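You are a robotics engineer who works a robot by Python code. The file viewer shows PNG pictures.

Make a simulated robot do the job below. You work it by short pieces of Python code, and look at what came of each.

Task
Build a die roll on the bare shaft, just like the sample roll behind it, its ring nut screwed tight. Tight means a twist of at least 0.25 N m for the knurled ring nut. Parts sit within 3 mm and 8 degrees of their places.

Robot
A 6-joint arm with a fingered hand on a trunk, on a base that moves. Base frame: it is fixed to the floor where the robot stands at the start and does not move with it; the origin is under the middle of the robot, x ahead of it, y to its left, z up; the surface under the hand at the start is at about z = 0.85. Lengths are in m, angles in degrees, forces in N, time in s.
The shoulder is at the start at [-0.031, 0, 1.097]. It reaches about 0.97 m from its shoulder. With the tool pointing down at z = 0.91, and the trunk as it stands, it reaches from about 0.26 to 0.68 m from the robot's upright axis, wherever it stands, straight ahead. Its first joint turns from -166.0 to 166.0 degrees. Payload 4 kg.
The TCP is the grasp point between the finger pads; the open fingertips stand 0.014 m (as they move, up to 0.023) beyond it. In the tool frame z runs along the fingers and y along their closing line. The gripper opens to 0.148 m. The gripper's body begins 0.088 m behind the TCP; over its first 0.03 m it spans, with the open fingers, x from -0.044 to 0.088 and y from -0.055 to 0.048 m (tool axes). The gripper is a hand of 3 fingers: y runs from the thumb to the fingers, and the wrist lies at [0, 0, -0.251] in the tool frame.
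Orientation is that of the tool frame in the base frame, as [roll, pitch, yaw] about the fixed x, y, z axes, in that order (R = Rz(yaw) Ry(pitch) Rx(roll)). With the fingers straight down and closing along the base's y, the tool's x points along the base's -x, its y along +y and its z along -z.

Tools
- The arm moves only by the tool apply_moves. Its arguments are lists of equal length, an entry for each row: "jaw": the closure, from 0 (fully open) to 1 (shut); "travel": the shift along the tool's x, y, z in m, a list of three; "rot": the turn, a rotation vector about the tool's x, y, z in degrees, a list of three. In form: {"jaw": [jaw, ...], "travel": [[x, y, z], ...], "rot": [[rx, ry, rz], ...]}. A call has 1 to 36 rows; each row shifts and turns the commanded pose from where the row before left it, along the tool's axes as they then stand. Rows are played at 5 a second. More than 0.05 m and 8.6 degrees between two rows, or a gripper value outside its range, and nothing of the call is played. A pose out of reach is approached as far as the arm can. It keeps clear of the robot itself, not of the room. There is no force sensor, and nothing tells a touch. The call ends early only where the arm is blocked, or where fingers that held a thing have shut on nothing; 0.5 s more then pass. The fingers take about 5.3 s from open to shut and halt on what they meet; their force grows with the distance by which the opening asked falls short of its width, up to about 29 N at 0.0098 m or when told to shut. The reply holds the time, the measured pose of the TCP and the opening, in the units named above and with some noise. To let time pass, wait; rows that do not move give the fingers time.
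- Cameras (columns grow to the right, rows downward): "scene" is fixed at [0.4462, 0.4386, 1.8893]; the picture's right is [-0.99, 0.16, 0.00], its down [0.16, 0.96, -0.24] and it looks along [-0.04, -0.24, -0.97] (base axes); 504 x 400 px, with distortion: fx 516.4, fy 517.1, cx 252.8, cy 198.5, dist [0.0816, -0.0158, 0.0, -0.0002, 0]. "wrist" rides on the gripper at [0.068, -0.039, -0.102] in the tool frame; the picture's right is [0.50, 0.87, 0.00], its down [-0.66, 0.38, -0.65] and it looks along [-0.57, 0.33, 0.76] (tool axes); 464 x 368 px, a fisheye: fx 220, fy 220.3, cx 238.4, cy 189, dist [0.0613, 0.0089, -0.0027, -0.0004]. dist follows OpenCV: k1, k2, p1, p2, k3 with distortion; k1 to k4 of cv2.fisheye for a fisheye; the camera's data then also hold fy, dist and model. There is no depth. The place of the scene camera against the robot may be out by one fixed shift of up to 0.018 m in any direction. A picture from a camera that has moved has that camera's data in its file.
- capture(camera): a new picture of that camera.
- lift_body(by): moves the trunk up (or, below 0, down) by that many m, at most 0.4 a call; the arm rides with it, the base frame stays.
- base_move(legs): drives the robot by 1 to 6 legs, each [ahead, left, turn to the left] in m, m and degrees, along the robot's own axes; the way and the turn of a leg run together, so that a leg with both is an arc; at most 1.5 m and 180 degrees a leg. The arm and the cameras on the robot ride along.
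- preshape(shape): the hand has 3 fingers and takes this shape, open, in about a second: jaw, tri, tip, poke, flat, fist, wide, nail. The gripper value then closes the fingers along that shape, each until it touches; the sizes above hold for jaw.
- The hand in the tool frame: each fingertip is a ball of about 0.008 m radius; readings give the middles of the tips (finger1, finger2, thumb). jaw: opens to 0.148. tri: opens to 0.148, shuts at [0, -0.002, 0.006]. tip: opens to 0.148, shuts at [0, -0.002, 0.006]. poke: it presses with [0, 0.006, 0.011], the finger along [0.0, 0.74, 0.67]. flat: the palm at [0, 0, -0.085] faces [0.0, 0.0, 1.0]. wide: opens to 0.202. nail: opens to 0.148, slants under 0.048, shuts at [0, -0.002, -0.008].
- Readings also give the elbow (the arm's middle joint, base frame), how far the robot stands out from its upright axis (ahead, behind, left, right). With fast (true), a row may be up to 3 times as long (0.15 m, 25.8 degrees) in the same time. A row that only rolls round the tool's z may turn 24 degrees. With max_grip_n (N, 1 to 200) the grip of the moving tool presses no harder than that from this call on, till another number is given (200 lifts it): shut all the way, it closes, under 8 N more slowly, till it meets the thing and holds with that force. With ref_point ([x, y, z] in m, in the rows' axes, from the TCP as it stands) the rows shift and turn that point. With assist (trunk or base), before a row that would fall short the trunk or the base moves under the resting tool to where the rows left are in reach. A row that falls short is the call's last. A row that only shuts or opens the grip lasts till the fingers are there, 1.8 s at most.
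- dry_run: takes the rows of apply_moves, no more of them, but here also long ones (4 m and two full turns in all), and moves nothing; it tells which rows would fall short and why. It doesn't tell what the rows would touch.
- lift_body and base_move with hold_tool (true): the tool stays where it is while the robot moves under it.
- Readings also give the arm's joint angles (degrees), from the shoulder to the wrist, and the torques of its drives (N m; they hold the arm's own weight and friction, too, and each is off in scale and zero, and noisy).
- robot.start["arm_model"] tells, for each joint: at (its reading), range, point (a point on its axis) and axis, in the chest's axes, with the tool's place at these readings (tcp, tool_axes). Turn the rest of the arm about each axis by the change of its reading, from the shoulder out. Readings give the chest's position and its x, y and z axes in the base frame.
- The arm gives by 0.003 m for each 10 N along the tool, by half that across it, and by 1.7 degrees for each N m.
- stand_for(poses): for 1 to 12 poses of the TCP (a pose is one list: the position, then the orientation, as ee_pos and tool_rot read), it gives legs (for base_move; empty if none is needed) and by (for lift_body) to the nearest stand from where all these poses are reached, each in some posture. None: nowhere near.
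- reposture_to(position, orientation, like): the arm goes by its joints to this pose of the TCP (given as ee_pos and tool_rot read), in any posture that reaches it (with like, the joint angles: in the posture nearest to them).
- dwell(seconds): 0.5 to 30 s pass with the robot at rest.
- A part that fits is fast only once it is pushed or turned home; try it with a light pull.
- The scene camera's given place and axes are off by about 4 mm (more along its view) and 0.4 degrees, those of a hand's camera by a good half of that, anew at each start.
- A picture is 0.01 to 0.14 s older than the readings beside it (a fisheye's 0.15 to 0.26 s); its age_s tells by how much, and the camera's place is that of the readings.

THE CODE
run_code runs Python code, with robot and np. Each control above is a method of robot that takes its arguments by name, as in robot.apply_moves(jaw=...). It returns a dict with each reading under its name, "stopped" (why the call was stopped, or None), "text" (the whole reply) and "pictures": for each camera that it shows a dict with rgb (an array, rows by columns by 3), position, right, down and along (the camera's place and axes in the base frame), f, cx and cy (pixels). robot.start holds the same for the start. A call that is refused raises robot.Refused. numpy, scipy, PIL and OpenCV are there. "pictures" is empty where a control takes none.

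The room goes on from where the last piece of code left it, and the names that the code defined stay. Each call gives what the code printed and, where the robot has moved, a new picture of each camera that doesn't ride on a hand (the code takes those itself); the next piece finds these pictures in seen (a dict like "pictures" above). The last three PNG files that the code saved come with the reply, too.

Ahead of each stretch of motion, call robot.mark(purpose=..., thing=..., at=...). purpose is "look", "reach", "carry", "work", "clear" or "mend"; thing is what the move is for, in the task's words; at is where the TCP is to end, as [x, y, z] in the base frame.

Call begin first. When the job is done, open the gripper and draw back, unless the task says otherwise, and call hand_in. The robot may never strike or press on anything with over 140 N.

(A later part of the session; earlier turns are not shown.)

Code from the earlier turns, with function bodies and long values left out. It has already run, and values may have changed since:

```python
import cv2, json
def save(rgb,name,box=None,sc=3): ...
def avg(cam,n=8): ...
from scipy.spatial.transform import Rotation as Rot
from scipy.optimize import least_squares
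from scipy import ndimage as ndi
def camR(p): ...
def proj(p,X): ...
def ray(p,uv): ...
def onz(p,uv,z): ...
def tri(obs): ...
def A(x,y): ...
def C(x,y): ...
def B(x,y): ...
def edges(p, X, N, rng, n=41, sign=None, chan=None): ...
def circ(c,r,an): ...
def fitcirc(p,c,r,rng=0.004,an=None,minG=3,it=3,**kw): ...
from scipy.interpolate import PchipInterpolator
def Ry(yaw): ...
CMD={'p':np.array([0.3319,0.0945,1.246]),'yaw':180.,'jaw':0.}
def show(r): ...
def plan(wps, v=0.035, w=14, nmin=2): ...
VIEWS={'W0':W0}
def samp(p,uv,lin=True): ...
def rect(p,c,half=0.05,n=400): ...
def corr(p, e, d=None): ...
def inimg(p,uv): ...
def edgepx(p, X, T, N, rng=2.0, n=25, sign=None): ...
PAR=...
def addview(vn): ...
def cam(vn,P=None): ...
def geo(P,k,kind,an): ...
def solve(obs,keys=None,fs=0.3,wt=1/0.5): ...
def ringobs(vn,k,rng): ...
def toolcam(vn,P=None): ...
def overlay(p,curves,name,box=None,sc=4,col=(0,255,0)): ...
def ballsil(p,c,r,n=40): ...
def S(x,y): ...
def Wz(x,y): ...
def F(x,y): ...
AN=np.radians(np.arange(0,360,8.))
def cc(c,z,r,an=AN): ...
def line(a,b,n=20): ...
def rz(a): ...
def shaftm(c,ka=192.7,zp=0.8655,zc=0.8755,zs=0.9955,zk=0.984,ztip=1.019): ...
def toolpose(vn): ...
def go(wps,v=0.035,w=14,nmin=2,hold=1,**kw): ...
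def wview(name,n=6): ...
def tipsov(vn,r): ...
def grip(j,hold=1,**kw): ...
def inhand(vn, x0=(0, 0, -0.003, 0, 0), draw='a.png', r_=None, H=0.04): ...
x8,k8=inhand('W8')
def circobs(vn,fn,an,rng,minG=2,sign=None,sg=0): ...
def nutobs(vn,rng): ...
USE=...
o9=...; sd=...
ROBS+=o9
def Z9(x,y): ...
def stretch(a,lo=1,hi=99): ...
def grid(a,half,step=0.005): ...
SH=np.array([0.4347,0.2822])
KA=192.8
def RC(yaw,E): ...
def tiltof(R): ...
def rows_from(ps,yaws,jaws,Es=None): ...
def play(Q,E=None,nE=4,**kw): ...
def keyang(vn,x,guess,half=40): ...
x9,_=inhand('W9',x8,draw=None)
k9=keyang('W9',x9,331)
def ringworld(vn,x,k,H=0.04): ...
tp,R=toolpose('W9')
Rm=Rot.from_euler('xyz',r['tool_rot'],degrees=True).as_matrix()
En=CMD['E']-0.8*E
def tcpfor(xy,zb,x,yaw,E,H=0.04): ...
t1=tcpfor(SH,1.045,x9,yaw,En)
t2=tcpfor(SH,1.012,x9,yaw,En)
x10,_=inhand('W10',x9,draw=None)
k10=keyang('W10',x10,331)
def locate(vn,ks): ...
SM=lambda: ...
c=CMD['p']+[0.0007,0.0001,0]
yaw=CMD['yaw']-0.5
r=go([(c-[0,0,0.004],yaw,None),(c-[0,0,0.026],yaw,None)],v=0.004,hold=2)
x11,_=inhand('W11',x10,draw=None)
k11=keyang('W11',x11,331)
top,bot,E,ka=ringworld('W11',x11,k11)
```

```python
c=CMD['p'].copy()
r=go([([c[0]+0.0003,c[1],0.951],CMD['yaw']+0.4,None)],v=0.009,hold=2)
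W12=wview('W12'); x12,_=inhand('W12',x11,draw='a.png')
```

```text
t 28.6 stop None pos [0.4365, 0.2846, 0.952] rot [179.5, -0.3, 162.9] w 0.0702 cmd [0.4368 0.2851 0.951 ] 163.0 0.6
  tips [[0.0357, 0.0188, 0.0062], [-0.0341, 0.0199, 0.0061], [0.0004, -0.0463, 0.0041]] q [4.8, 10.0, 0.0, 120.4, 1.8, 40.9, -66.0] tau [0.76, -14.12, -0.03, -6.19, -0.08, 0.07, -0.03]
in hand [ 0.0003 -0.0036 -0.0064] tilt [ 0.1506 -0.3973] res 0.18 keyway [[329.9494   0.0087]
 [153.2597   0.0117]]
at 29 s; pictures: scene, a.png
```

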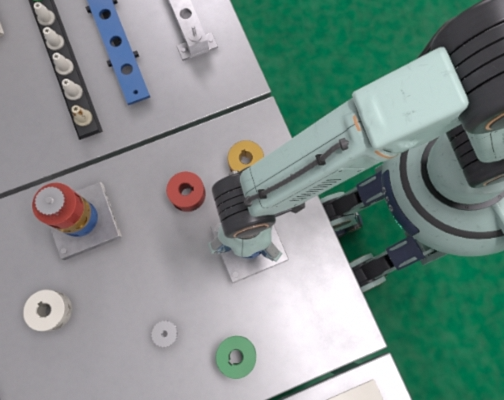

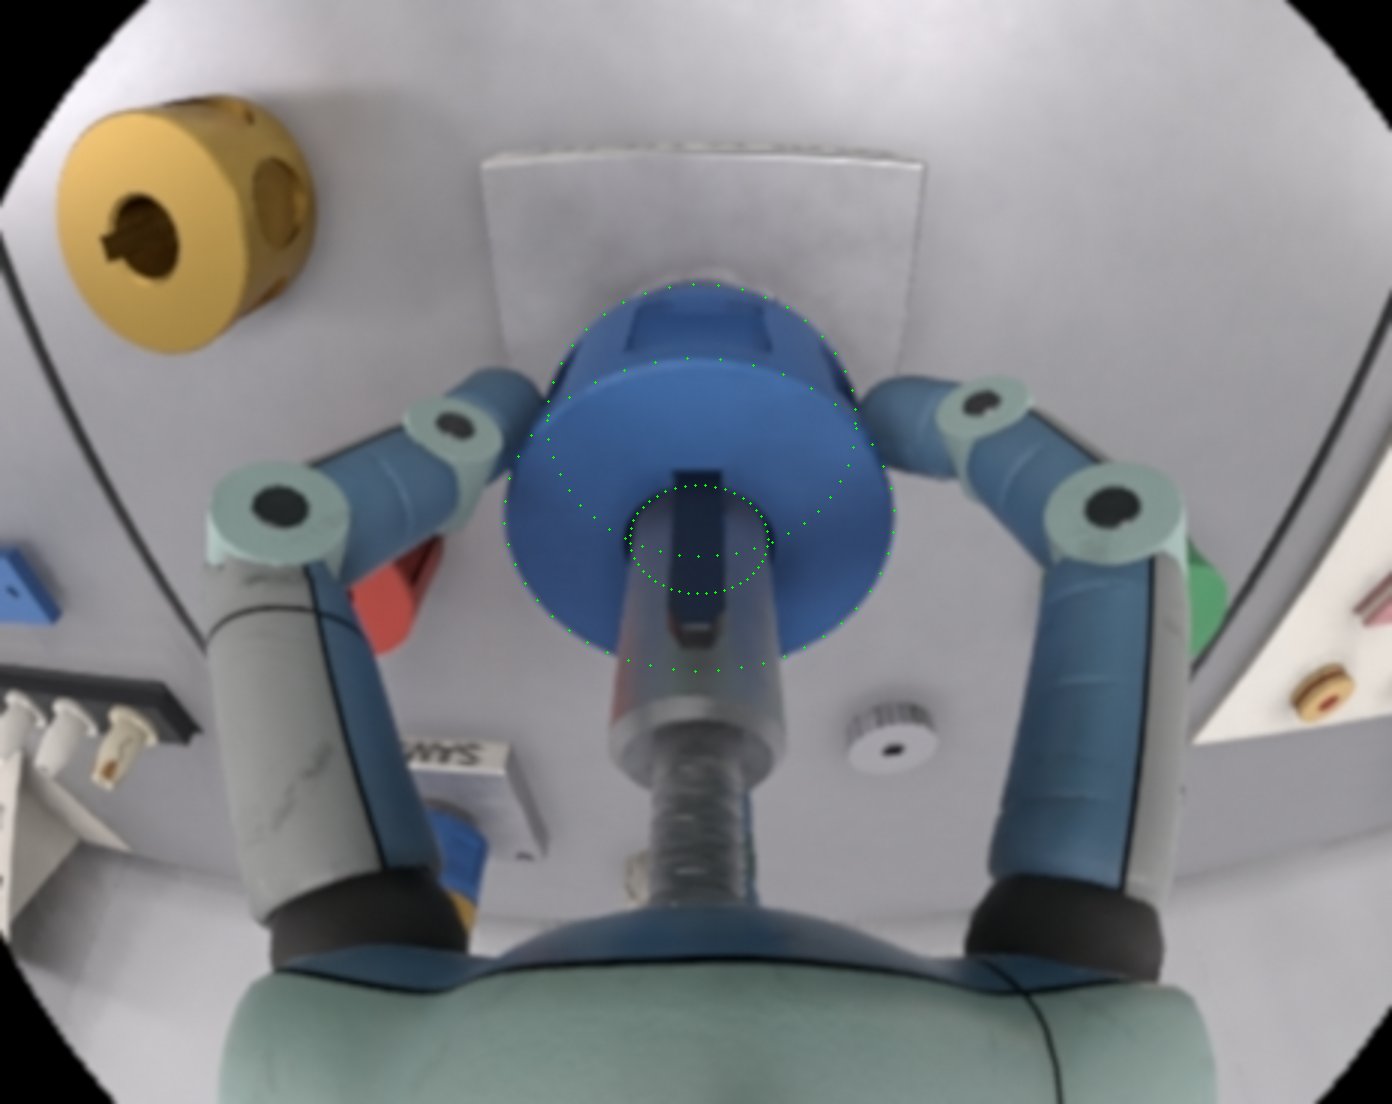

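```python
robot.mark(purpose='clear',thing='blue ring',at=[0.4368,0.2851,1.07])
r=grip(0.42,hold=2)
W13=wview('W13')
o13=locate('W13',['yellow'])
x13,_=inhand('W13',x12+[0,0,0.034,0,0],draw='a.png'); print(ringworld('W13',x13,330))
def keyw(vn,k,guess,z=None,half=40):
    p=cam(vn); a=guess+np.arange(-half,half+.1,0.5); out=[]
    for rr in(0.0148,0.0153,0.0158):
        I=samp(p,proj(p,circ(np.r_[PAR[k],PAR['zt']],rr,np.radians(a))[0])); bg=np.linspace(I[:14].mean(0),I[-14:].mean(0),len(a)); d=np.linalg.norm(I-bg,axis=1)
        d=np.clip(d/np.percentile(d,88)*2-0.5,0,1); out.append((d*a).sum()/d.sum())
    return np.round(out,1)
for vn in('P0','W2','W9','W13'): print(vn,keyw(vn,'yellow',283),keyw(vn,'red',174) if vn!='W13' else '')
save(W13['rgb'],'b.png',(190,190,280,310),10)
```

```text
t 30.0 stop None pos [0.4365, 0.2846, 0.952] rot [179.7, -0.3, 162.9] w 0.0859 cmd [0.4368 0.2851 0.951 ] 163.0 0.42
  tips [[0.0445, 0.0249, 0.0068], [-0.0438, 0.025, 0.0062], [-0.0006, -0.0506, 0.0053]] q [4.8, 10.0, 0.0, 120.4, 1.8, 40.9, -65.9] tau [0.71, -12.84, -0.09, -5.79, -0.02, 0.05, -0.04]
located W13 0.258 [ 0.0006 -0.0005  0.0003  0.0007  0.0009  0.001 ] [0.4352 0.2841 0.9506] [179.7204  -0.4196 162.8665]
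in hand [-0.     -0.0038  0.0283] tilt [-0.0233 -0.4882] res 0.13 keyway [[330.6495   0.0088]
 [151.7849   0.012 ]]
(array([0.4339, 0.2806, 0.9224]), array([0.434 , 0.2808, 0.8824]), array([ 0.0047, -0.0027]), np.float64(192.8637603382248))
P0 [282.  282.1 282.1] [174.5 174.3 174. ]
W2 [284.2 284.6 284.9] [172.3 172.1 171.8]
W9 [285.1 285.2 285.1] [175.7 175.6 175.4]
W13 [282.1 281.9 281.7]
at 30 s; pictures: scene, a.png, b.png
```

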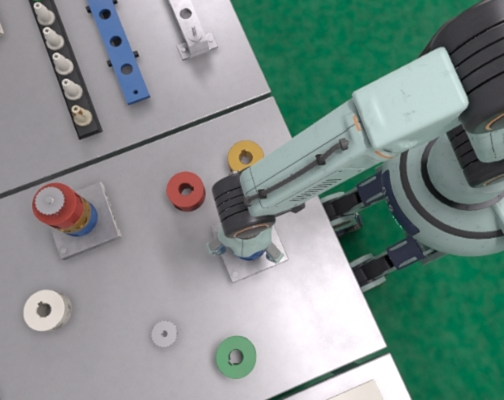

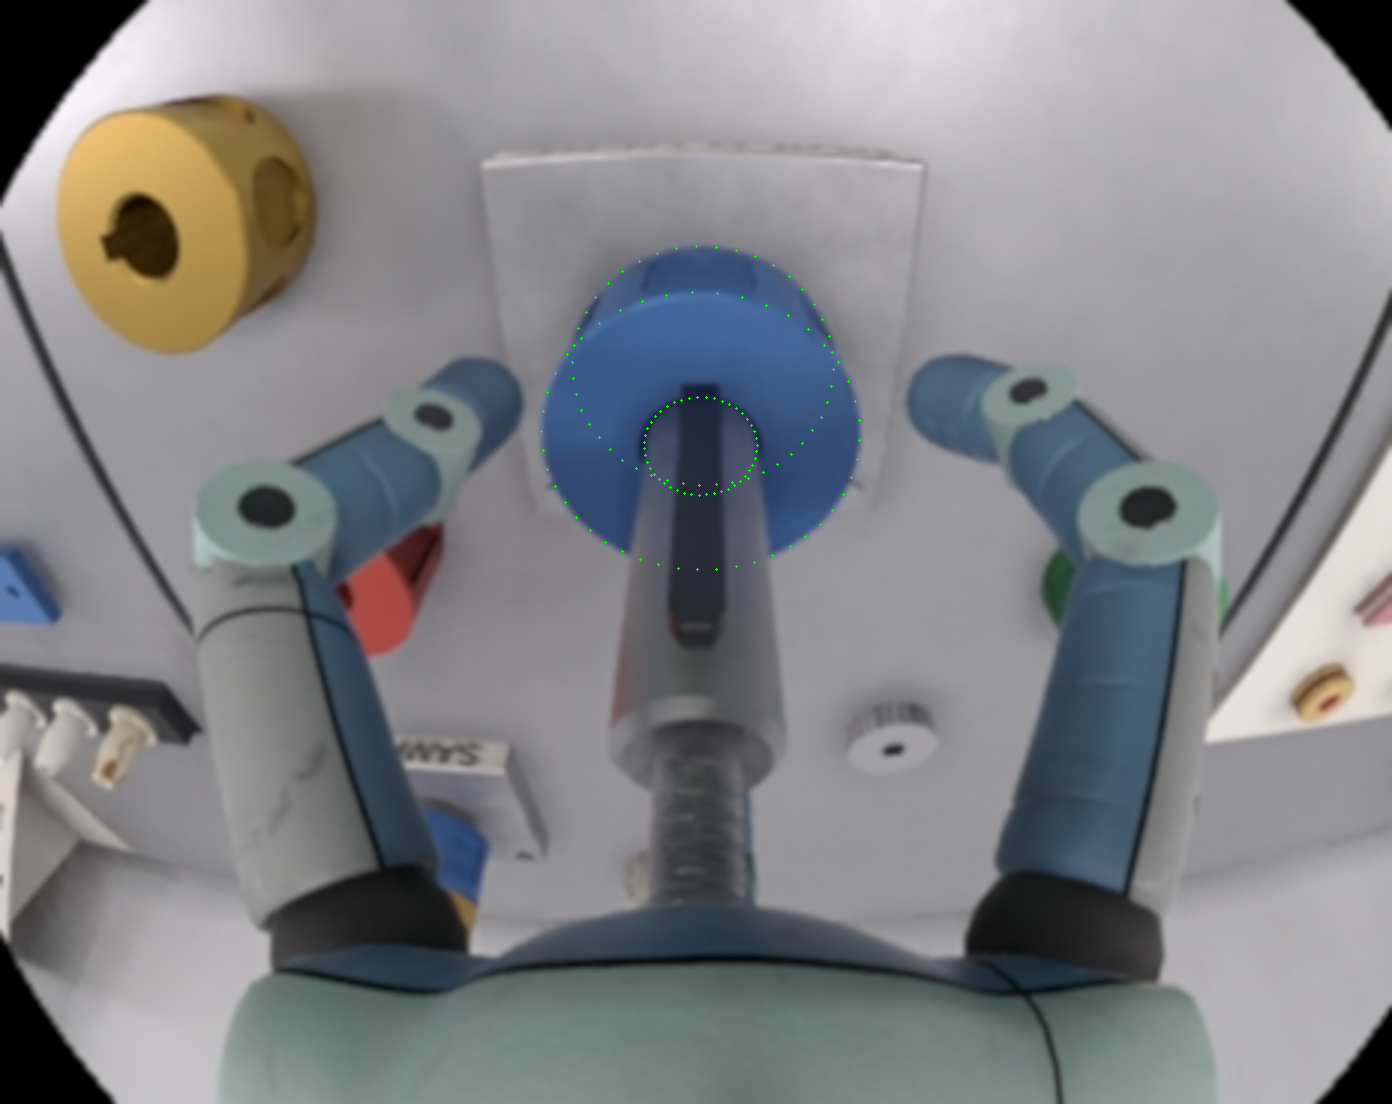

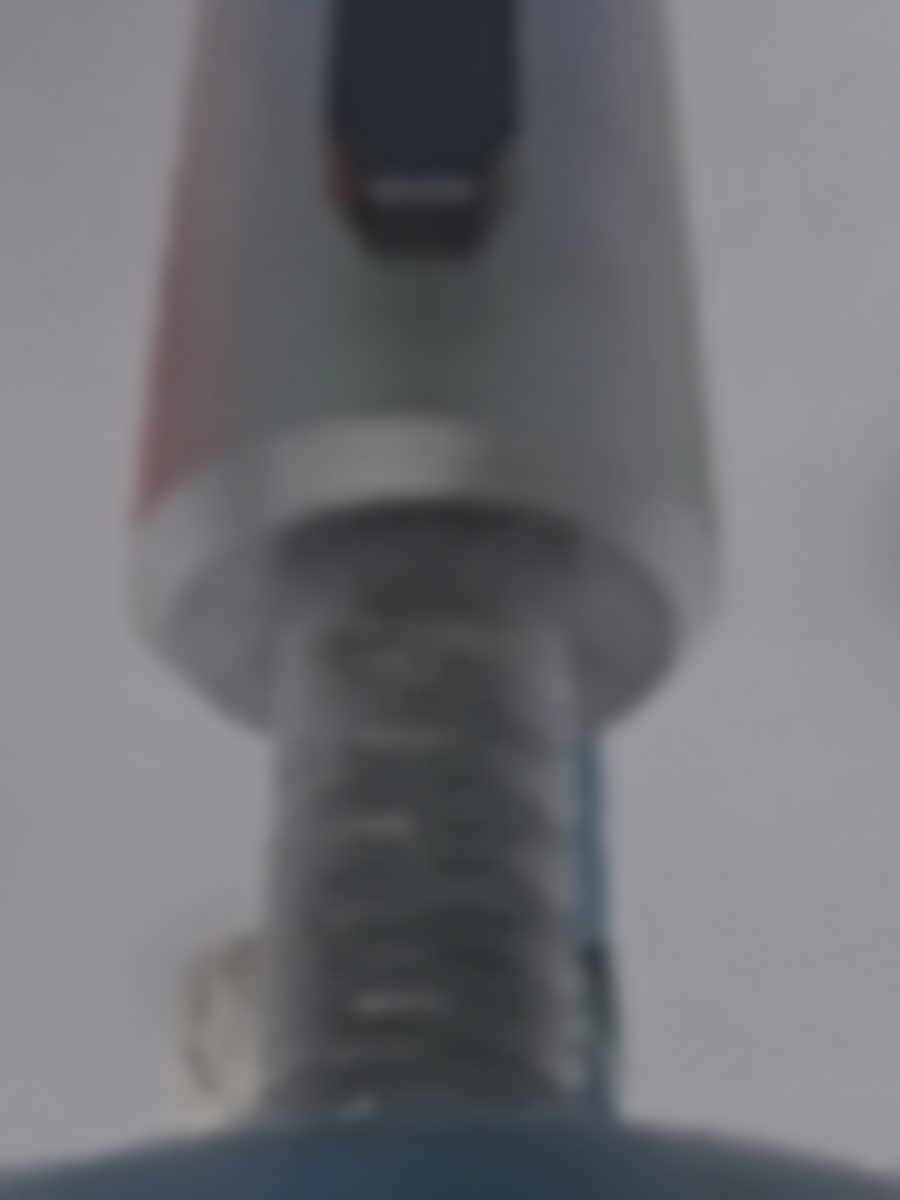

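```python
tgt=np.r_[PAR['yellow']+[0.0005,0.0003],0.8835]
Q=plan([([0.4368,0.283,1.055],178,0.3),([0.425,0.20,1.06],200,0.25),(tgt+[0,0,0.075],230,0.25),(tgt+[0,0,0.035],233,0.25)])
print(len(Q), robot.dry_run(**rows_from([Q[5,:3],Q[-1,:3],tgt],[Q[5,3],233,233],[.25]*3))['text']); print(Q)
```

```text
14 every row is in reach
fingertips at the last pose, as now bent (base frame): [[0.364, 0.093, 0.878], [0.418, 0.164, 0.879], [0.452, 0.083, 0.878]]
[[  0.4368   0.2851   0.9707 164.7594   0.3999]
 [  0.4368   0.2848   1.0078 168.4608   0.3623]
 [  0.4368   0.284    1.0426 173.4733   0.3233]
 [  0.4367   0.2824   1.0554 178.8857   0.2966]
 [  0.4345   0.266    1.0578 184.9342   0.276 ]
 [  0.4303   0.2366   1.0593 191.4536   0.2594]
 [  0.426    0.2071   1.06   198.0349   0.2506]
 [  0.4227   0.1845   1.0565 204.6651   0.25  ]
 [  0.4192   0.1605   1.041  211.9187   0.25  ]
 [  0.4158   0.1381   1.0169 219.0768   0.25  ]
 [  0.4133   0.1214   0.9883 225.337    0.25  ]
 [  0.4123   0.1146   0.9593 229.897    0.25  ]
 [  0.4123   0.1146   0.9332 232.1765   0.25  ]
 [  0.4123   0.1146   0.9185 233.       0.25  ]]
at 30 s; pictures: scene
```

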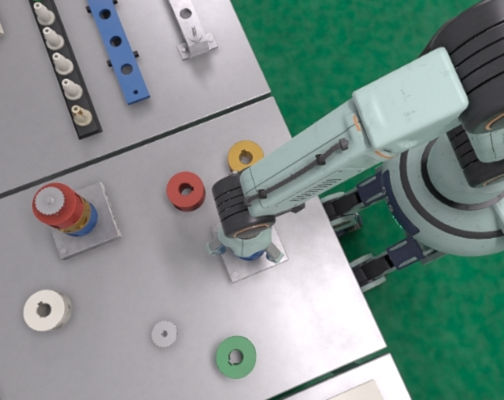

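```python
def down(Q,z,steps=(0.011,0.01,0.008,0.006)):
    d=Q[-1,2]-z; s=np.cumsum(steps)/np.sum(steps)*d; A_=np.repeat(Q[-1:],len(s),0); A_[:,2]-=s; return np.vstack([Q,A_])
def still(Q,n): return np.vstack([Q]+[Q[-1:]]*n)
Q[2:8,2]+=0.004
robot.mark(purpose='reach',thing='yellow ring',at=tgt.tolist())
r=play(still(down(Q,tgt[2]),3),E=[0,0],nE=10,max_grip_n=7.5)
W14=wview('W14'); x14,_=inhand('W14',[0,0,-0.005,0,0]); k14=keyang('W14',x14,310)
```

```text
t 34.3 stop None pos [0.4109, 0.1137, 0.8855] rot [-179.7, 0.1, -127.4] w 0.1105 cmd [0.4123 0.1146 0.8835] 233.0 0.25
  tips [[0.0544, 0.032, 0.0068], [-0.0552, 0.0321, 0.006], [0.0003, -0.0627, 0.0065]] q [29.6, 17.6, 0.0, 125.8, 9.2, 29.0, -166.9] tau [1.59, -14.08, -0.09, -4.42, -0.05, 0.01, -0.04]
in hand [ 0.0007 -0.0017 -0.0049] tilt [-0.9942 -1.2503] res 0.19 keyway [[309.0026   0.0091]
 [308.2484   0.0079]]
keyway [308.8056   0.0092 308.864    0.0094 308.4949   0.0094]
at 34 s; pictures: scene, a.png
```

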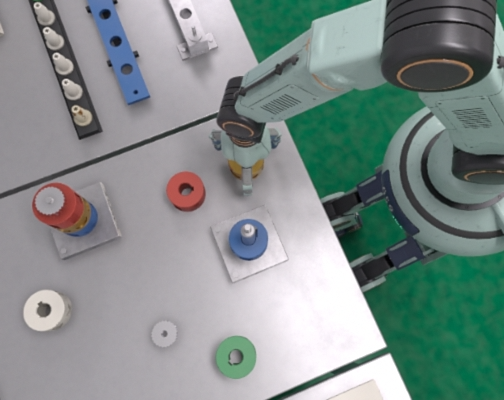

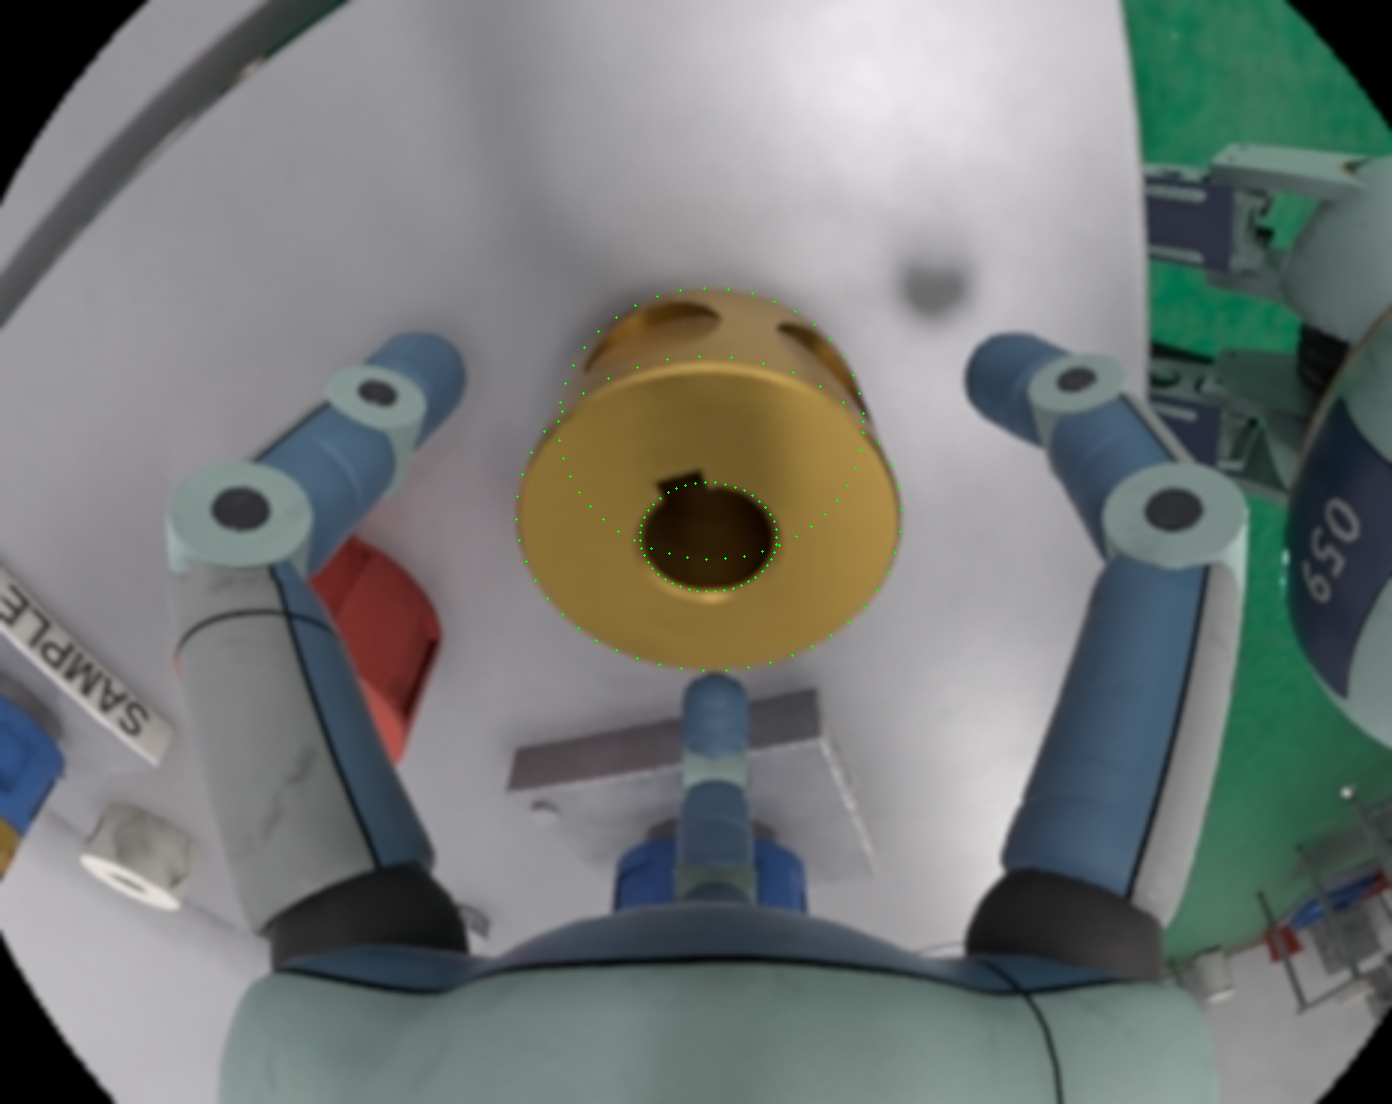

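```python
r=grip(0.6,hold=1,max_grip_n=7.5)
W15=wview('W15'); x15,_=inhand('W15',x14,draw=None); k15=keyang('W15',x15,310)
if 0.066<r['width']<0.076 and np.hypot(*x15[:2])<0.006:
    robot.mark(purpose='carry',thing='yellow ring',at=[SH[0],SH[1],1.078])
    r=go([(CMD['p']+[0,0,0.025],CMD['yaw']-2,None)],v=0.009,hold=1,max_grip_n=14)
W16=wview('W16'); x16,_=inhand('W16',x15); k16=keyang('W16',x16,310)
```

```text
t 35.9 stop None pos [0.4104, 0.1141, 0.8852] rot [-179.7, 0.1, -127.4] w 0.0704 cmd [0.4123 0.1146 0.8835] 233.0 0.6
  tips [[0.0358, 0.0203, 0.0058], [-0.035, 0.02, 0.0066], [0.0005, -0.0444, 0.0059]] q [29.6, 17.6, 0.0, 125.8, 9.2, 28.9, -166.9] tau [1.85, -14.68, -0.07, -5.71, -0.1, -0.57, -0.01]
in hand [ 0.0009 -0.0025 -0.0053] tilt [-1.1058 -1.5165] res 0.16 keyway [[308.0497   0.0083]
 [305.9726   0.0059]]
keyway [308.1719   0.0093 308.1593   0.0095 307.4554   0.0093]
t 37.2 stop stopped in row 5: the held thing left the tool; the commanded pose is now the measured one pos [0.4115, 0.112, 0.9086] rot [-179.9, 0.2, -129.2] w 0.0547 cmd [0.4123 0.1146 0.9085] 231.0 0.6
  tips [[0.0291, 0.0173, 0.0063], [-0.0286, 0.0169, 0.0063], [-0.0004, -0.0375, 0.0056]] q [30.0, 14.5, 0.0, 125.0, 8.3, 32.9, -164.4] tau [1.35, -13.4, -0.06, -4.91, -0.07, 0.06, -0.06]
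t: 37.2
ee_pos: [0.4115, 0.112, 0.9086]
tool_rot: [-179.9, 0.2, -129.2]
width: 0.0547
shape: jaw
fingertips: [[0.0291, 0.0173, 0.0063], [-0.0286, 0.0169, 0.0063], [-0.0004, -0.0375, 0.0056]]
joint angles: [30.0, 14.5, 0.0, 125.0, 8.3, 32.9, -164.4]
joint torques: [1.35, -13.4, -0.06, -4.91, -0.07, 0.06, -0.06]
elbow: [0.2051, 0.1984, 1.4299]
joints allow a turn about the tool's z of: [330.0, -10.0]
trunk travel left (down, up): [-0.249, 0.068]
robot x, y, heading: [0.062, 0.2283, 13.3]
stands out: [0.376, 0.293, 0.335, 0.294]
chest position: [0.0011, 0.2145, 1.1022]
chest axes: [[0.9624, 0.2232, -0.1549], [-0.2259, 0.9742, 0.0001], [0.1509, 0.0348, 0.9879]]
stopped in row 5: the held thing left the tool; the commanded pose is now the measured one
in hand [-0.0009 -0.0014 -0.0037] tilt [2.8936 0.8308] res 0.42 keyway [[316.0751   0.0105]
 [316.1351   0.0111]]
keyway [311.7927   0.008  311.7817   0.0084 311.7223   0.0089]
at 37 s; pictures: scene, a.png
```

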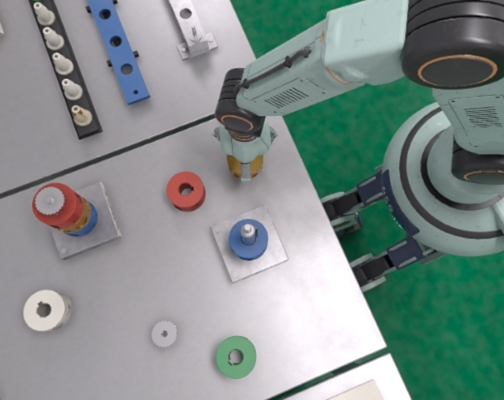

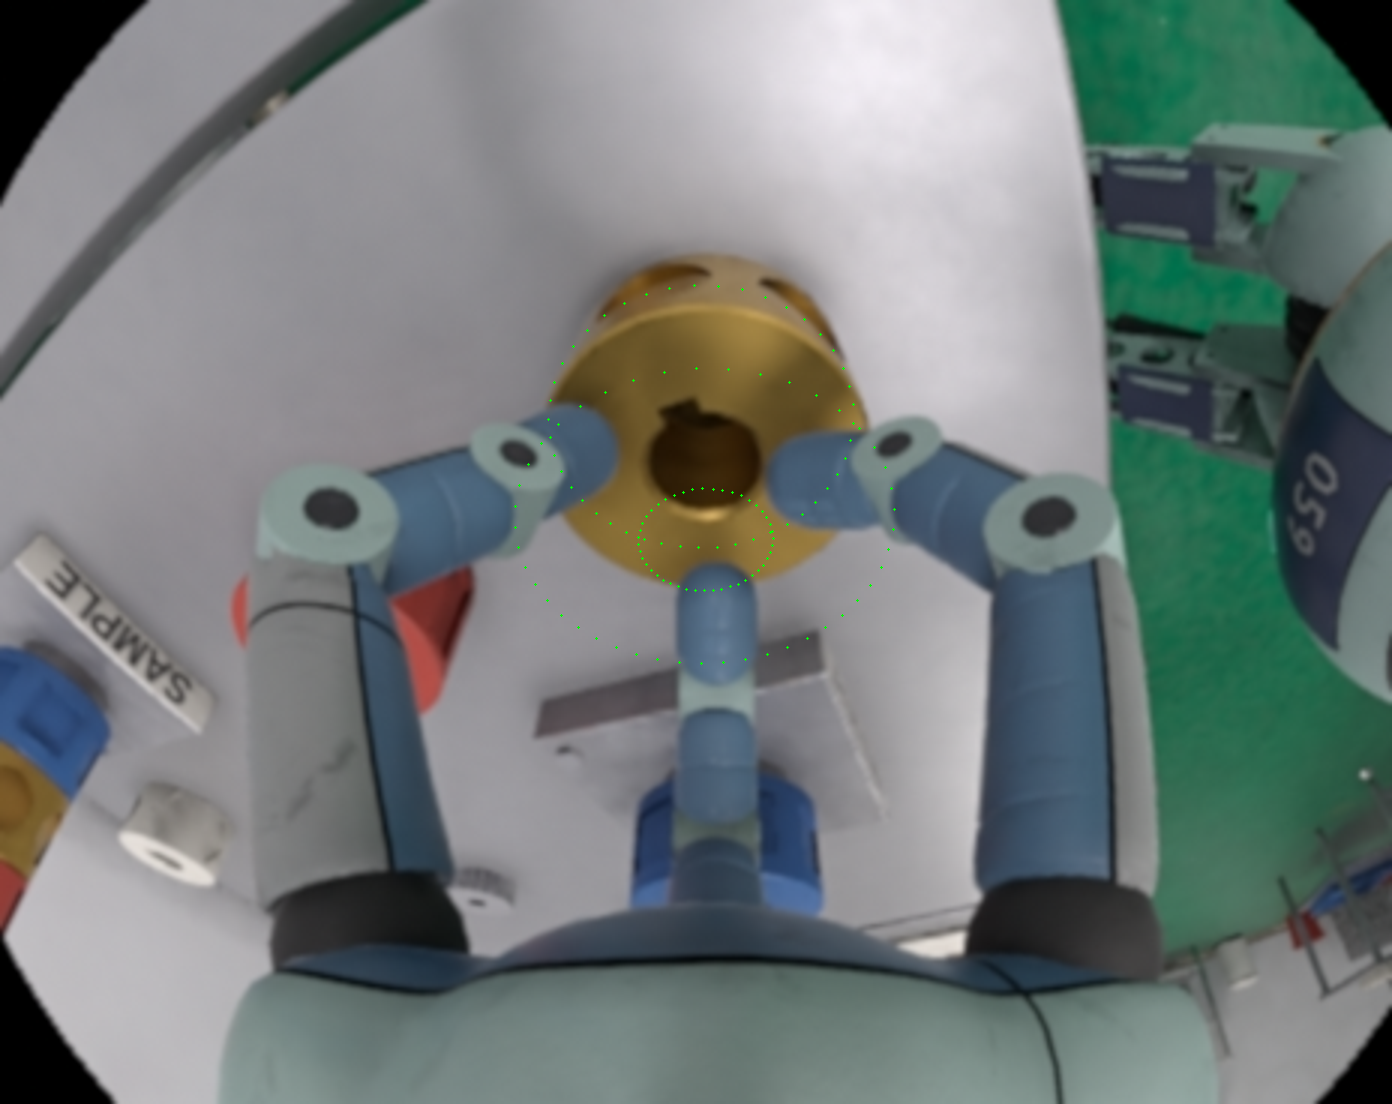

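```python
def resync(r):
    R=Rot.from_euler('xyz',r['tool_rot'],degrees=True).as_matrix(); CMD['p']=np.array(r['ee_pos'],float); CMD['E']=tiltof(R)
    CMD['yaw']+=(r['tool_rot'][2]-CMD['yaw']+180)%360-180
resync(r)
c=onz(cam('W16'),F(705,462),PAR['zt'][0])[0]; print(c,PAR['yellow'])
tgt=np.r_[c[:2]-(Ry(231)@[0,-0.002,0])[:2],0.8755]; print(tgt)
robot.mark(purpose='mend',thing='yellow ring',at=tgt.tolist())
r=grip(0.30,hold=0,max_grip_n=7.5)
r=go([(tgt,231,0.30)],v=0.009,hold=2,E=[0,0])
W17=wview('W17'); x17,_=inhand('W17',[0,-0.002,-0.013,0,0],draw='b.png')
if np.hypot(*x17[:2])<0.005:
    r=grip(0.62,hold=0,max_grip_n=7.5)
    r=grip(0.66,hold=4,max_grip_n=200)
    W18=wview('W18'); x18,_=inhand('W18',x17)
```

```text
[0.4127 0.1101 0.8889] [0.4118 0.1143]
[0.4111 0.1114 0.8755]
t 38.1 stop None pos [0.411, 0.1122, 0.9085] rot [-179.9, 0.2, -129.2] w 0.1012 cmd [0.4115 0.112  0.9086] 230.8 0.3
  tips [[0.0511, 0.0307, 0.0066], [-0.0507, 0.0302, 0.0061], [0.0001, -0.0598, 0.0057]] q [30.0, 14.5, 0.0, 125.1, 8.3, 32.9, -164.4] tau [1.55, -13.24, -0.11, -5.07, -0.05, 0.0, -0.06]
t 39.6 stop None pos [0.4102, 0.1128, 0.8757] rot [-180.0, 0.2, -129.2] w 0.1013 cmd [0.4111 0.1114 0.8755] 231.0 0.3
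  tips [[0.0511, 0.0307, 0.0066], [-0.0507, 0.0302, 0.0061], [0.0001, -0.0598, 0.0057]] q [29.8, 18.9, 0.0, 125.9, 9.7, 27.7, -165.8] tau [1.45, -14.53, -0.08, -4.3, -0.11, -0.07, -0.02]
in hand [-0.001  -0.0031 -0.0141] tilt [ 0.1858 -0.6386] res 0.32 keyway [[306.8403   0.009 ]
 [306.9973   0.0091]]
t 40.8 stop None pos [0.4107, 0.1126, 0.8758] rot [-179.9, 0.2, -129.2] w 0.0706 cmd [0.4111 0.1114 0.8755] 231.0 0.62
  tips [[0.0358, 0.0203, 0.0058], [-0.0362, 0.0205, 0.0054], [0.0002, -0.0455, 0.0057]] q [29.8, 18.9, 0.0, 125.8, 9.7, 27.7, -165.8] tau [1.42, -13.8, -0.1, -3.49, -0.02, 0.35, -0.08]
t 42.0 stop None pos [0.411, 0.1118, 0.8737] rot [-179.9, 0.2, -129.3] w 0.0684 cmd [0.4111 0.1114 0.8755] 231.0 0.66
  tips [[0.0335, 0.0197, 0.0049], [-0.0342, 0.0209, 0.0049], [-0.001, -0.0443, 0.0065]] q [29.8, 19.0, 0.0, 125.8, 9.7, 27.6, -165.8] tau [1.27, -13.91, -0.05, -3.33, -0.04, 0.76, -0.07]
in hand [-0.0008 -0.0023 -0.0145] tilt [-0.0342 -0.601 ] res 0.36 keyway [[307.0058   0.0089]
 [307.0048   0.009 ]]
at 42 s; pictures: scene, b.png, a.png
```

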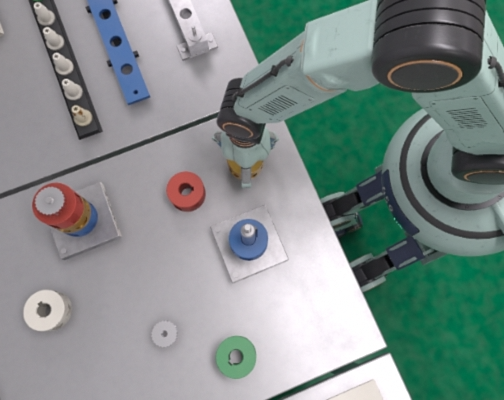

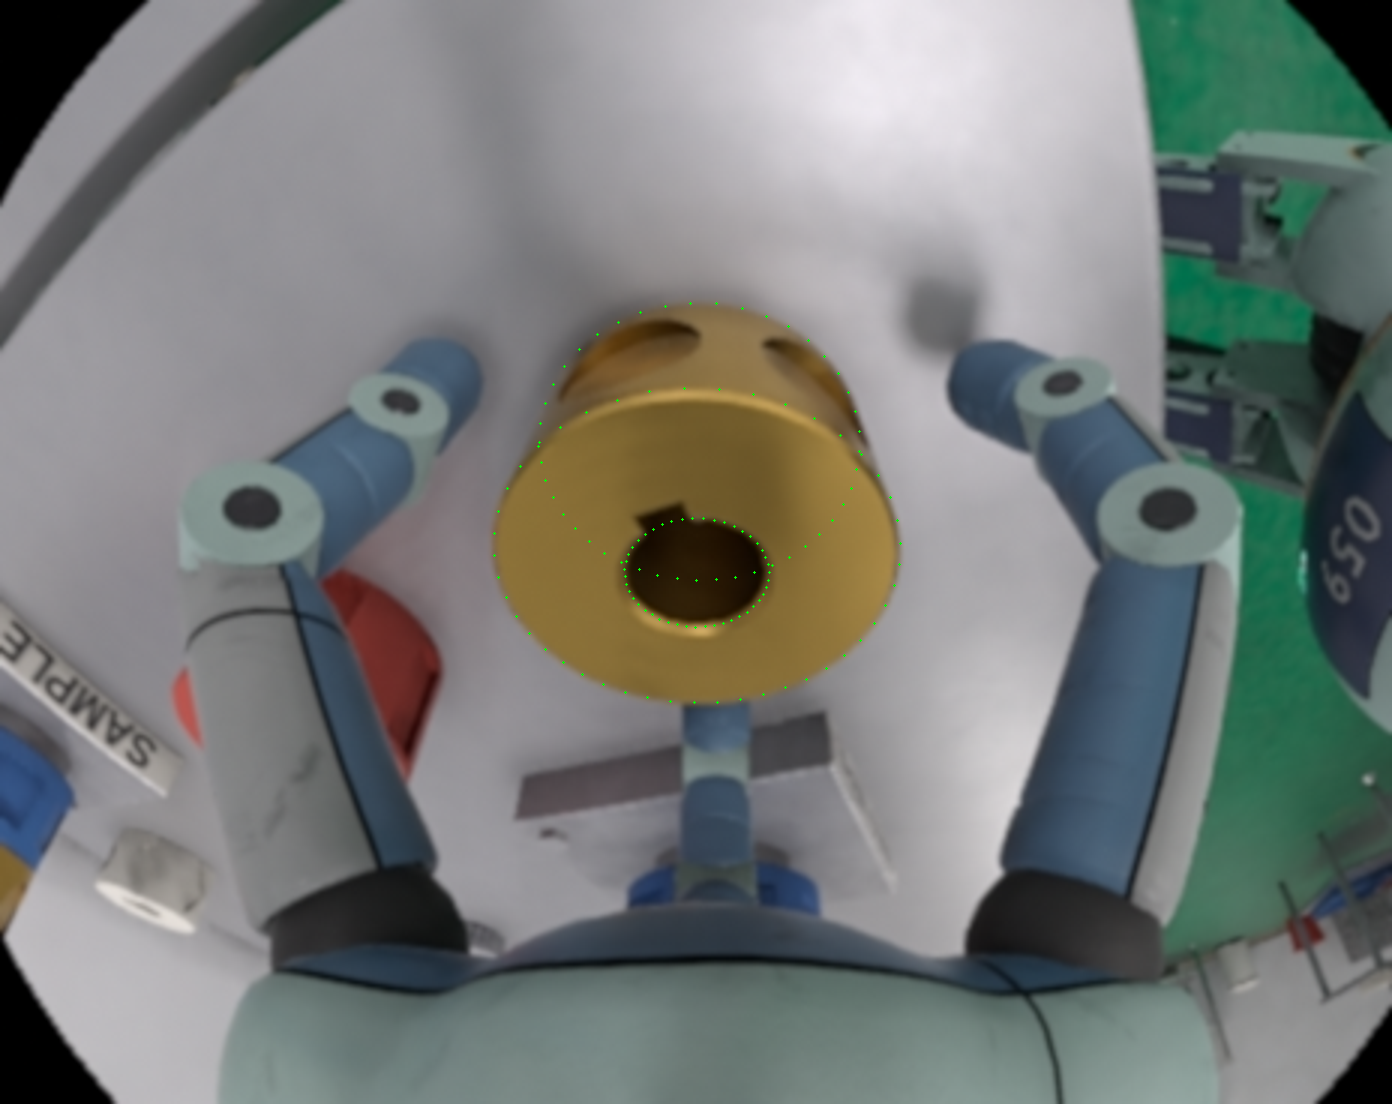

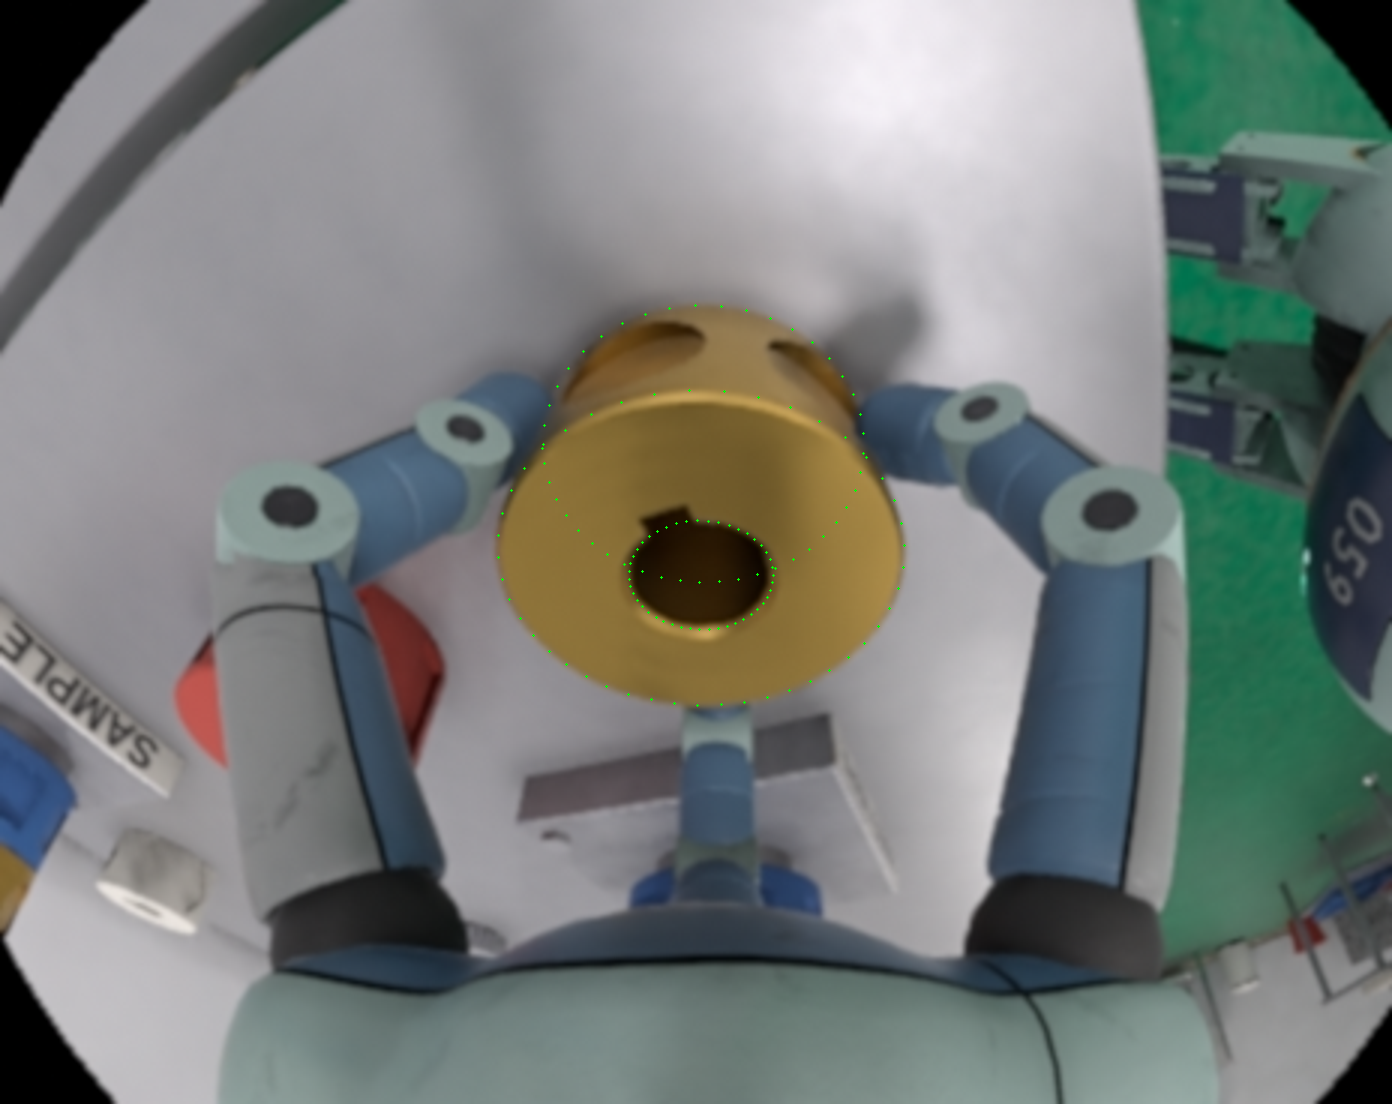

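```python
robot.mark(purpose='carry',thing='yellow ring',at=[SH[0],SH[1],1.07])
r=go([(CMD['p']+[0,0,0.014],None,None)],v=0.004,hold=3)
W19=wview('W19'); x19,_=inhand('W19',x18)
```

```text
t 43.7 stop None pos [0.4118, 0.1138, 0.8892] rot [-180.0, 0.2, -129.2] w 0.0682 cmd [0.4111 0.1114 0.8895] 231.0 0.66
  tips [[0.0335, 0.0197, 0.0049], [-0.0351, 0.022, 0.0047], [-0.001, -0.0443, 0.0065]] q [29.8, 17.0, 0.0, 125.5, 9.0, 30.1, -165.0] tau [1.9, -18.72, -0.16, -7.37, -0.05, -0.05, -0.03]
in hand [-0.0023 -0.0015 -0.0118] tilt [-1.5843 -1.7649] res 0.26 keyway [[306.6192   0.0091]
 [306.1233   0.0081]]
at 44 s; pictures: scene, a.png
```

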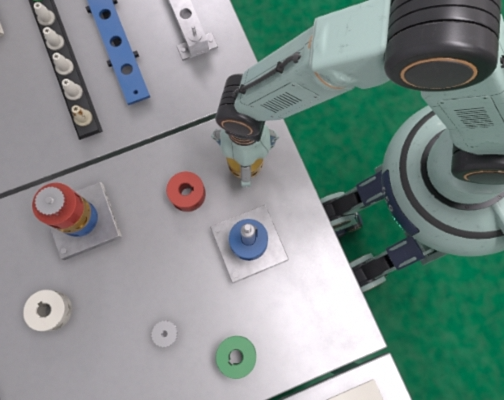

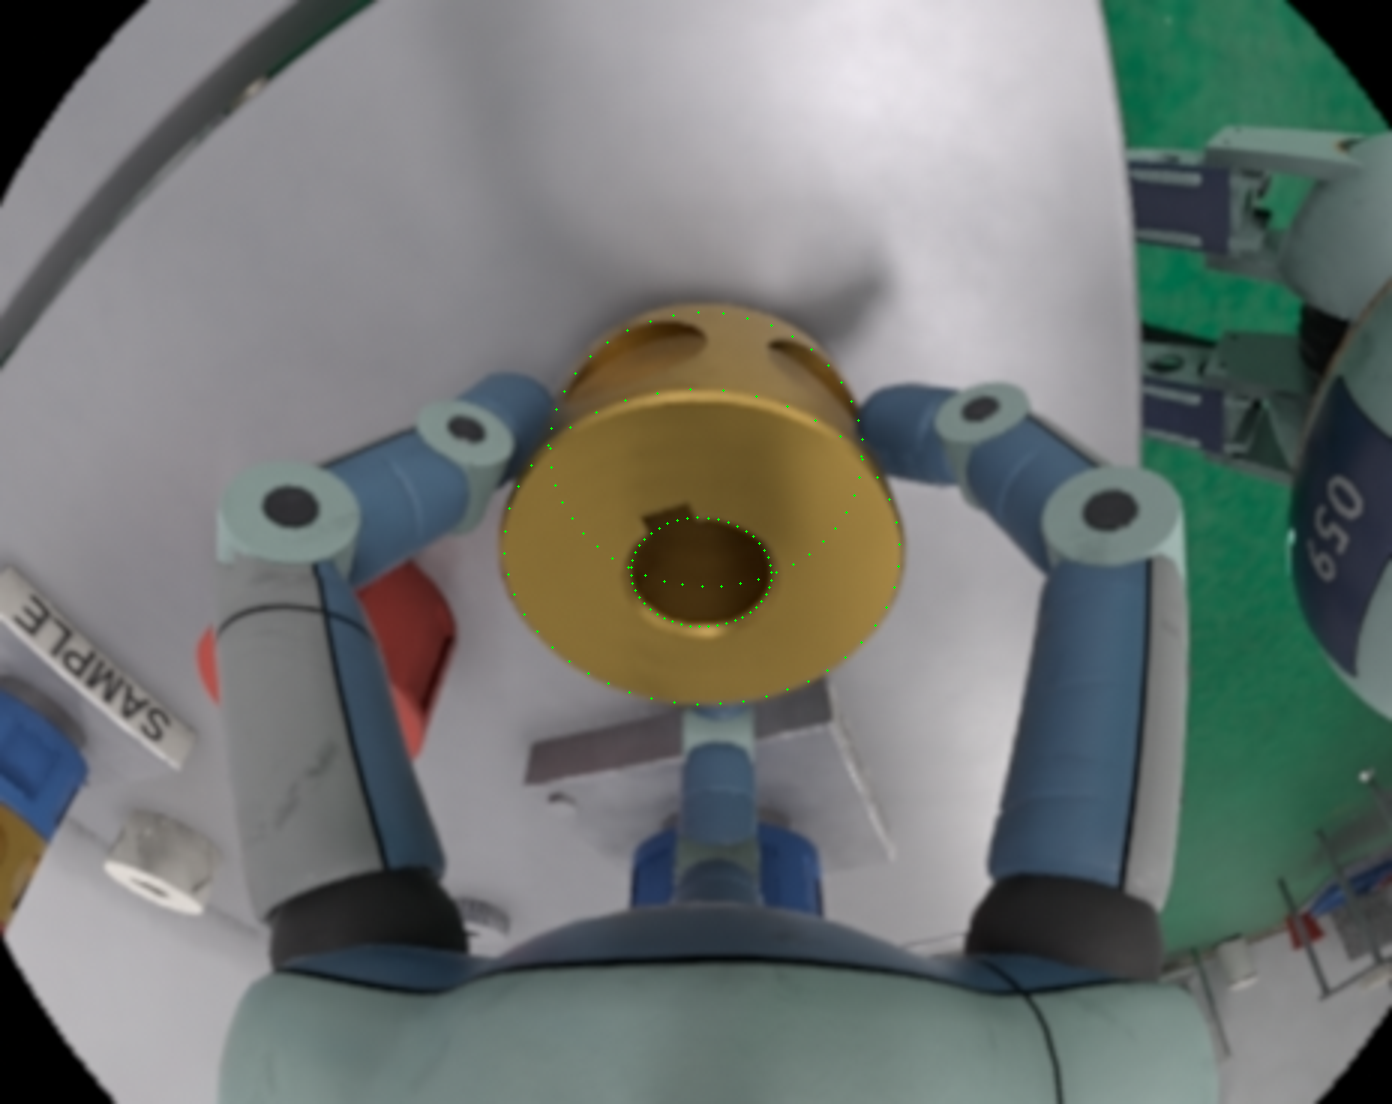

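```python
def chroma(vn):
    p=dict(VIEWS[vn]); im=255*(p['rgb']/255.)**2.2; c=im-im.mean(2,keepdims=True)
    p['_spl']=[ndi.spline_filter(c[...,i],3,mode='nearest') for i in range(3)]; return p['_spl']
def inhand(vn,x0,draw='a.png',H=0.040,useIn=True,rngs=(4,2,1.5,1.5)):
    p=toolcam(vn); pc=dict(p); pc['_spl']=chroma(vn); an=np.radians(np.arange(0,360,3.)); x=np.array(x0,float)
    def G(x,kind,a):
        R=Rot.from_rotvec([x[3],x[4],0]).as_matrix(); X,N=circ([0,0,H if kind=='bot' else 0],PAR['r'][0] if kind=='in' else PAR['R'][0],a)
        return X@R.T+x[:3],N@R.T
    for rng in rngs:
        ob=[]
        for kind in('out','bot','in')[:2+useIn]:
            X,N=G(x,kind,an); T=np.cross([0,0,1.],N); face=((p['position']-X)*N).sum(1)
            uv,m,g=edgepx(pc,X,T,N,rng); ok=g>1.0
            nearf=np.min([np.abs((np.degrees(an)-a+180)%360-180) for a in(30,150,270)],0)<20
            if kind=='out': ok&=~nearf&(face<0)
            if kind=='bot': ok&=face>0.015
            ob.append((kind,an[ok],uv[ok],m[ok]))
        f=lambda x: np.concatenate([((proj(p,G(x,k,a)[0])-uv)*m).sum(1)*(0.5 if k=='in' else 1) for k,a,uv,m in ob])
        s=least_squares(f,x,loss='cauchy',f_scale=0.3,x_scale=[1e-3]*3+[1e-2]*2); x=s.x
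    print(vn,'in hand',x[:3],'tilt',np.degrees(x[3:]),'bottom',G(x,'bot',an)[0].mean(0),'res',np.median(np.abs(s.fun)).round(2))
    if draw: overlay(p,[G(x,k,AN)[0] for k in('out','in','bot')],draw,sc=3)
    return x,None
for vn,x in(('W8',x8),('W10',x10),('W13',x13),('W14',x14),('W17',x17),('W18',x18),('W19',x18)): x19,_=inhand(vn,x,draw=None,useIn=vn!='W13')
k19=keyang('W19',x19,307); yaw=KA+k19-360
def plan2(wps,v=0.02,w=5,ramp=4):
    K=[np.r_[CMD['p'],CMD['yaw'],CMD['jaw']]]
    for p,y,j in wps: K.append(np.r_[p if p is not None else K[-1][:3],K[-1][3] if y is None else y,K[-1][4] if j is None else j])
    K=np.array(K); d=np.maximum(np.maximum(np.linalg.norm(np.diff(K[:,:3],axis=0),axis=1)/v,np.abs(np.diff(K[:,3]))/w),1e-3)
    s=np.r_[0,np.cumsum(d)]; n=int(np.ceil(s[-1]))+ramp-1
    wt=np.minimum(1,np.minimum(np.arange(n)+1,n-np.arange(n))/ramp); return PchipInterpolator(s,K)(np.cumsum(wt)/wt.sum()*s[-1])
SH=np.array([0.4344,0.2819])
t1=tcpfor(SH,1.045,x19,yaw,[0,0]); print(t1,yaw)
Q=plan2([([0.414,0.13,0.99],205,None),([0.425,0.21,1.072],165,None),(t1,yaw,None)],v=0.022,w=6.5); print(len(Q))
r=play(still(Q,3))
W20=wview('W20'); x20,_=inhand('W20',x19); k20=keyang('W20',x20,307)
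```

```text
W8 in hand [ 0.0011 -0.0043 -0.0075] tilt [-1.0635 -0.6858] bottom [ 0.0007 -0.0036  0.0325] res 0.22
W10 in hand [ 0.0016 -0.0037 -0.0079] tilt [-0.0442 -0.9857] bottom [ 0.0009 -0.0037  0.0321] res 0.23
W13 in hand [ 0.0014 -0.0044  0.0259] tilt [-0.2222 -1.1602] bottom [ 0.0006 -0.0043  0.0659] res 0.08
W14 in hand [ 0.0013 -0.0019 -0.0056] tilt [-0.841  -1.6502] bottom [ 0.0001 -0.0013  0.0344] res 0.18
W17 in hand [-0.0001 -0.0037 -0.0146] tilt [-0.6736 -1.8271] bottom [-0.0014 -0.0032  0.0253] res 0.19
W18 in hand [ 0.0003 -0.0033 -0.015 ] tilt [-1.3499 -2.2322] bottom [-0.0012 -0.0023  0.0249] res 0.15
W19 in hand [ 0.0003 -0.0029 -0.0143] tilt [-1.5338 -2.5289] bottom [-0.0015 -0.0018  0.0257] res 0.15
keyway [304.2182   0.0082 301.9537   0.0066 303.1686   0.0076]
[0.4346 0.2843 1.0707] 135.96856911494075
19
t 48.2 stop None pos [0.4345, 0.2869, 1.0706] rot [-179.8, 0.1, 136.0] w 0.0682 cmd [0.4346 0.2843 1.0707] 136.0 0.66
  tips [[0.0341, 0.0215, 0.0049], [-0.0347, 0.0215, 0.0064], [-0.001, -0.0443, 0.0065]] q [4.2, -0.6, 0.0, 111.8, 0.6, 60.0, -37.4] tau [0.95, -16.31, -0.06, -10.72, -0.02, 0.07, -0.07]
W20 in hand [-0.0004 -0.0025 -0.0147] tilt [-0.9939 -0.8829] bottom [-0.0011 -0.0018  0.0252] res 0.2
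keyway [308.1507   0.009  307.8969   0.0091 308.695    0.0097]
at 48 s; pictures: scene, a.png
```

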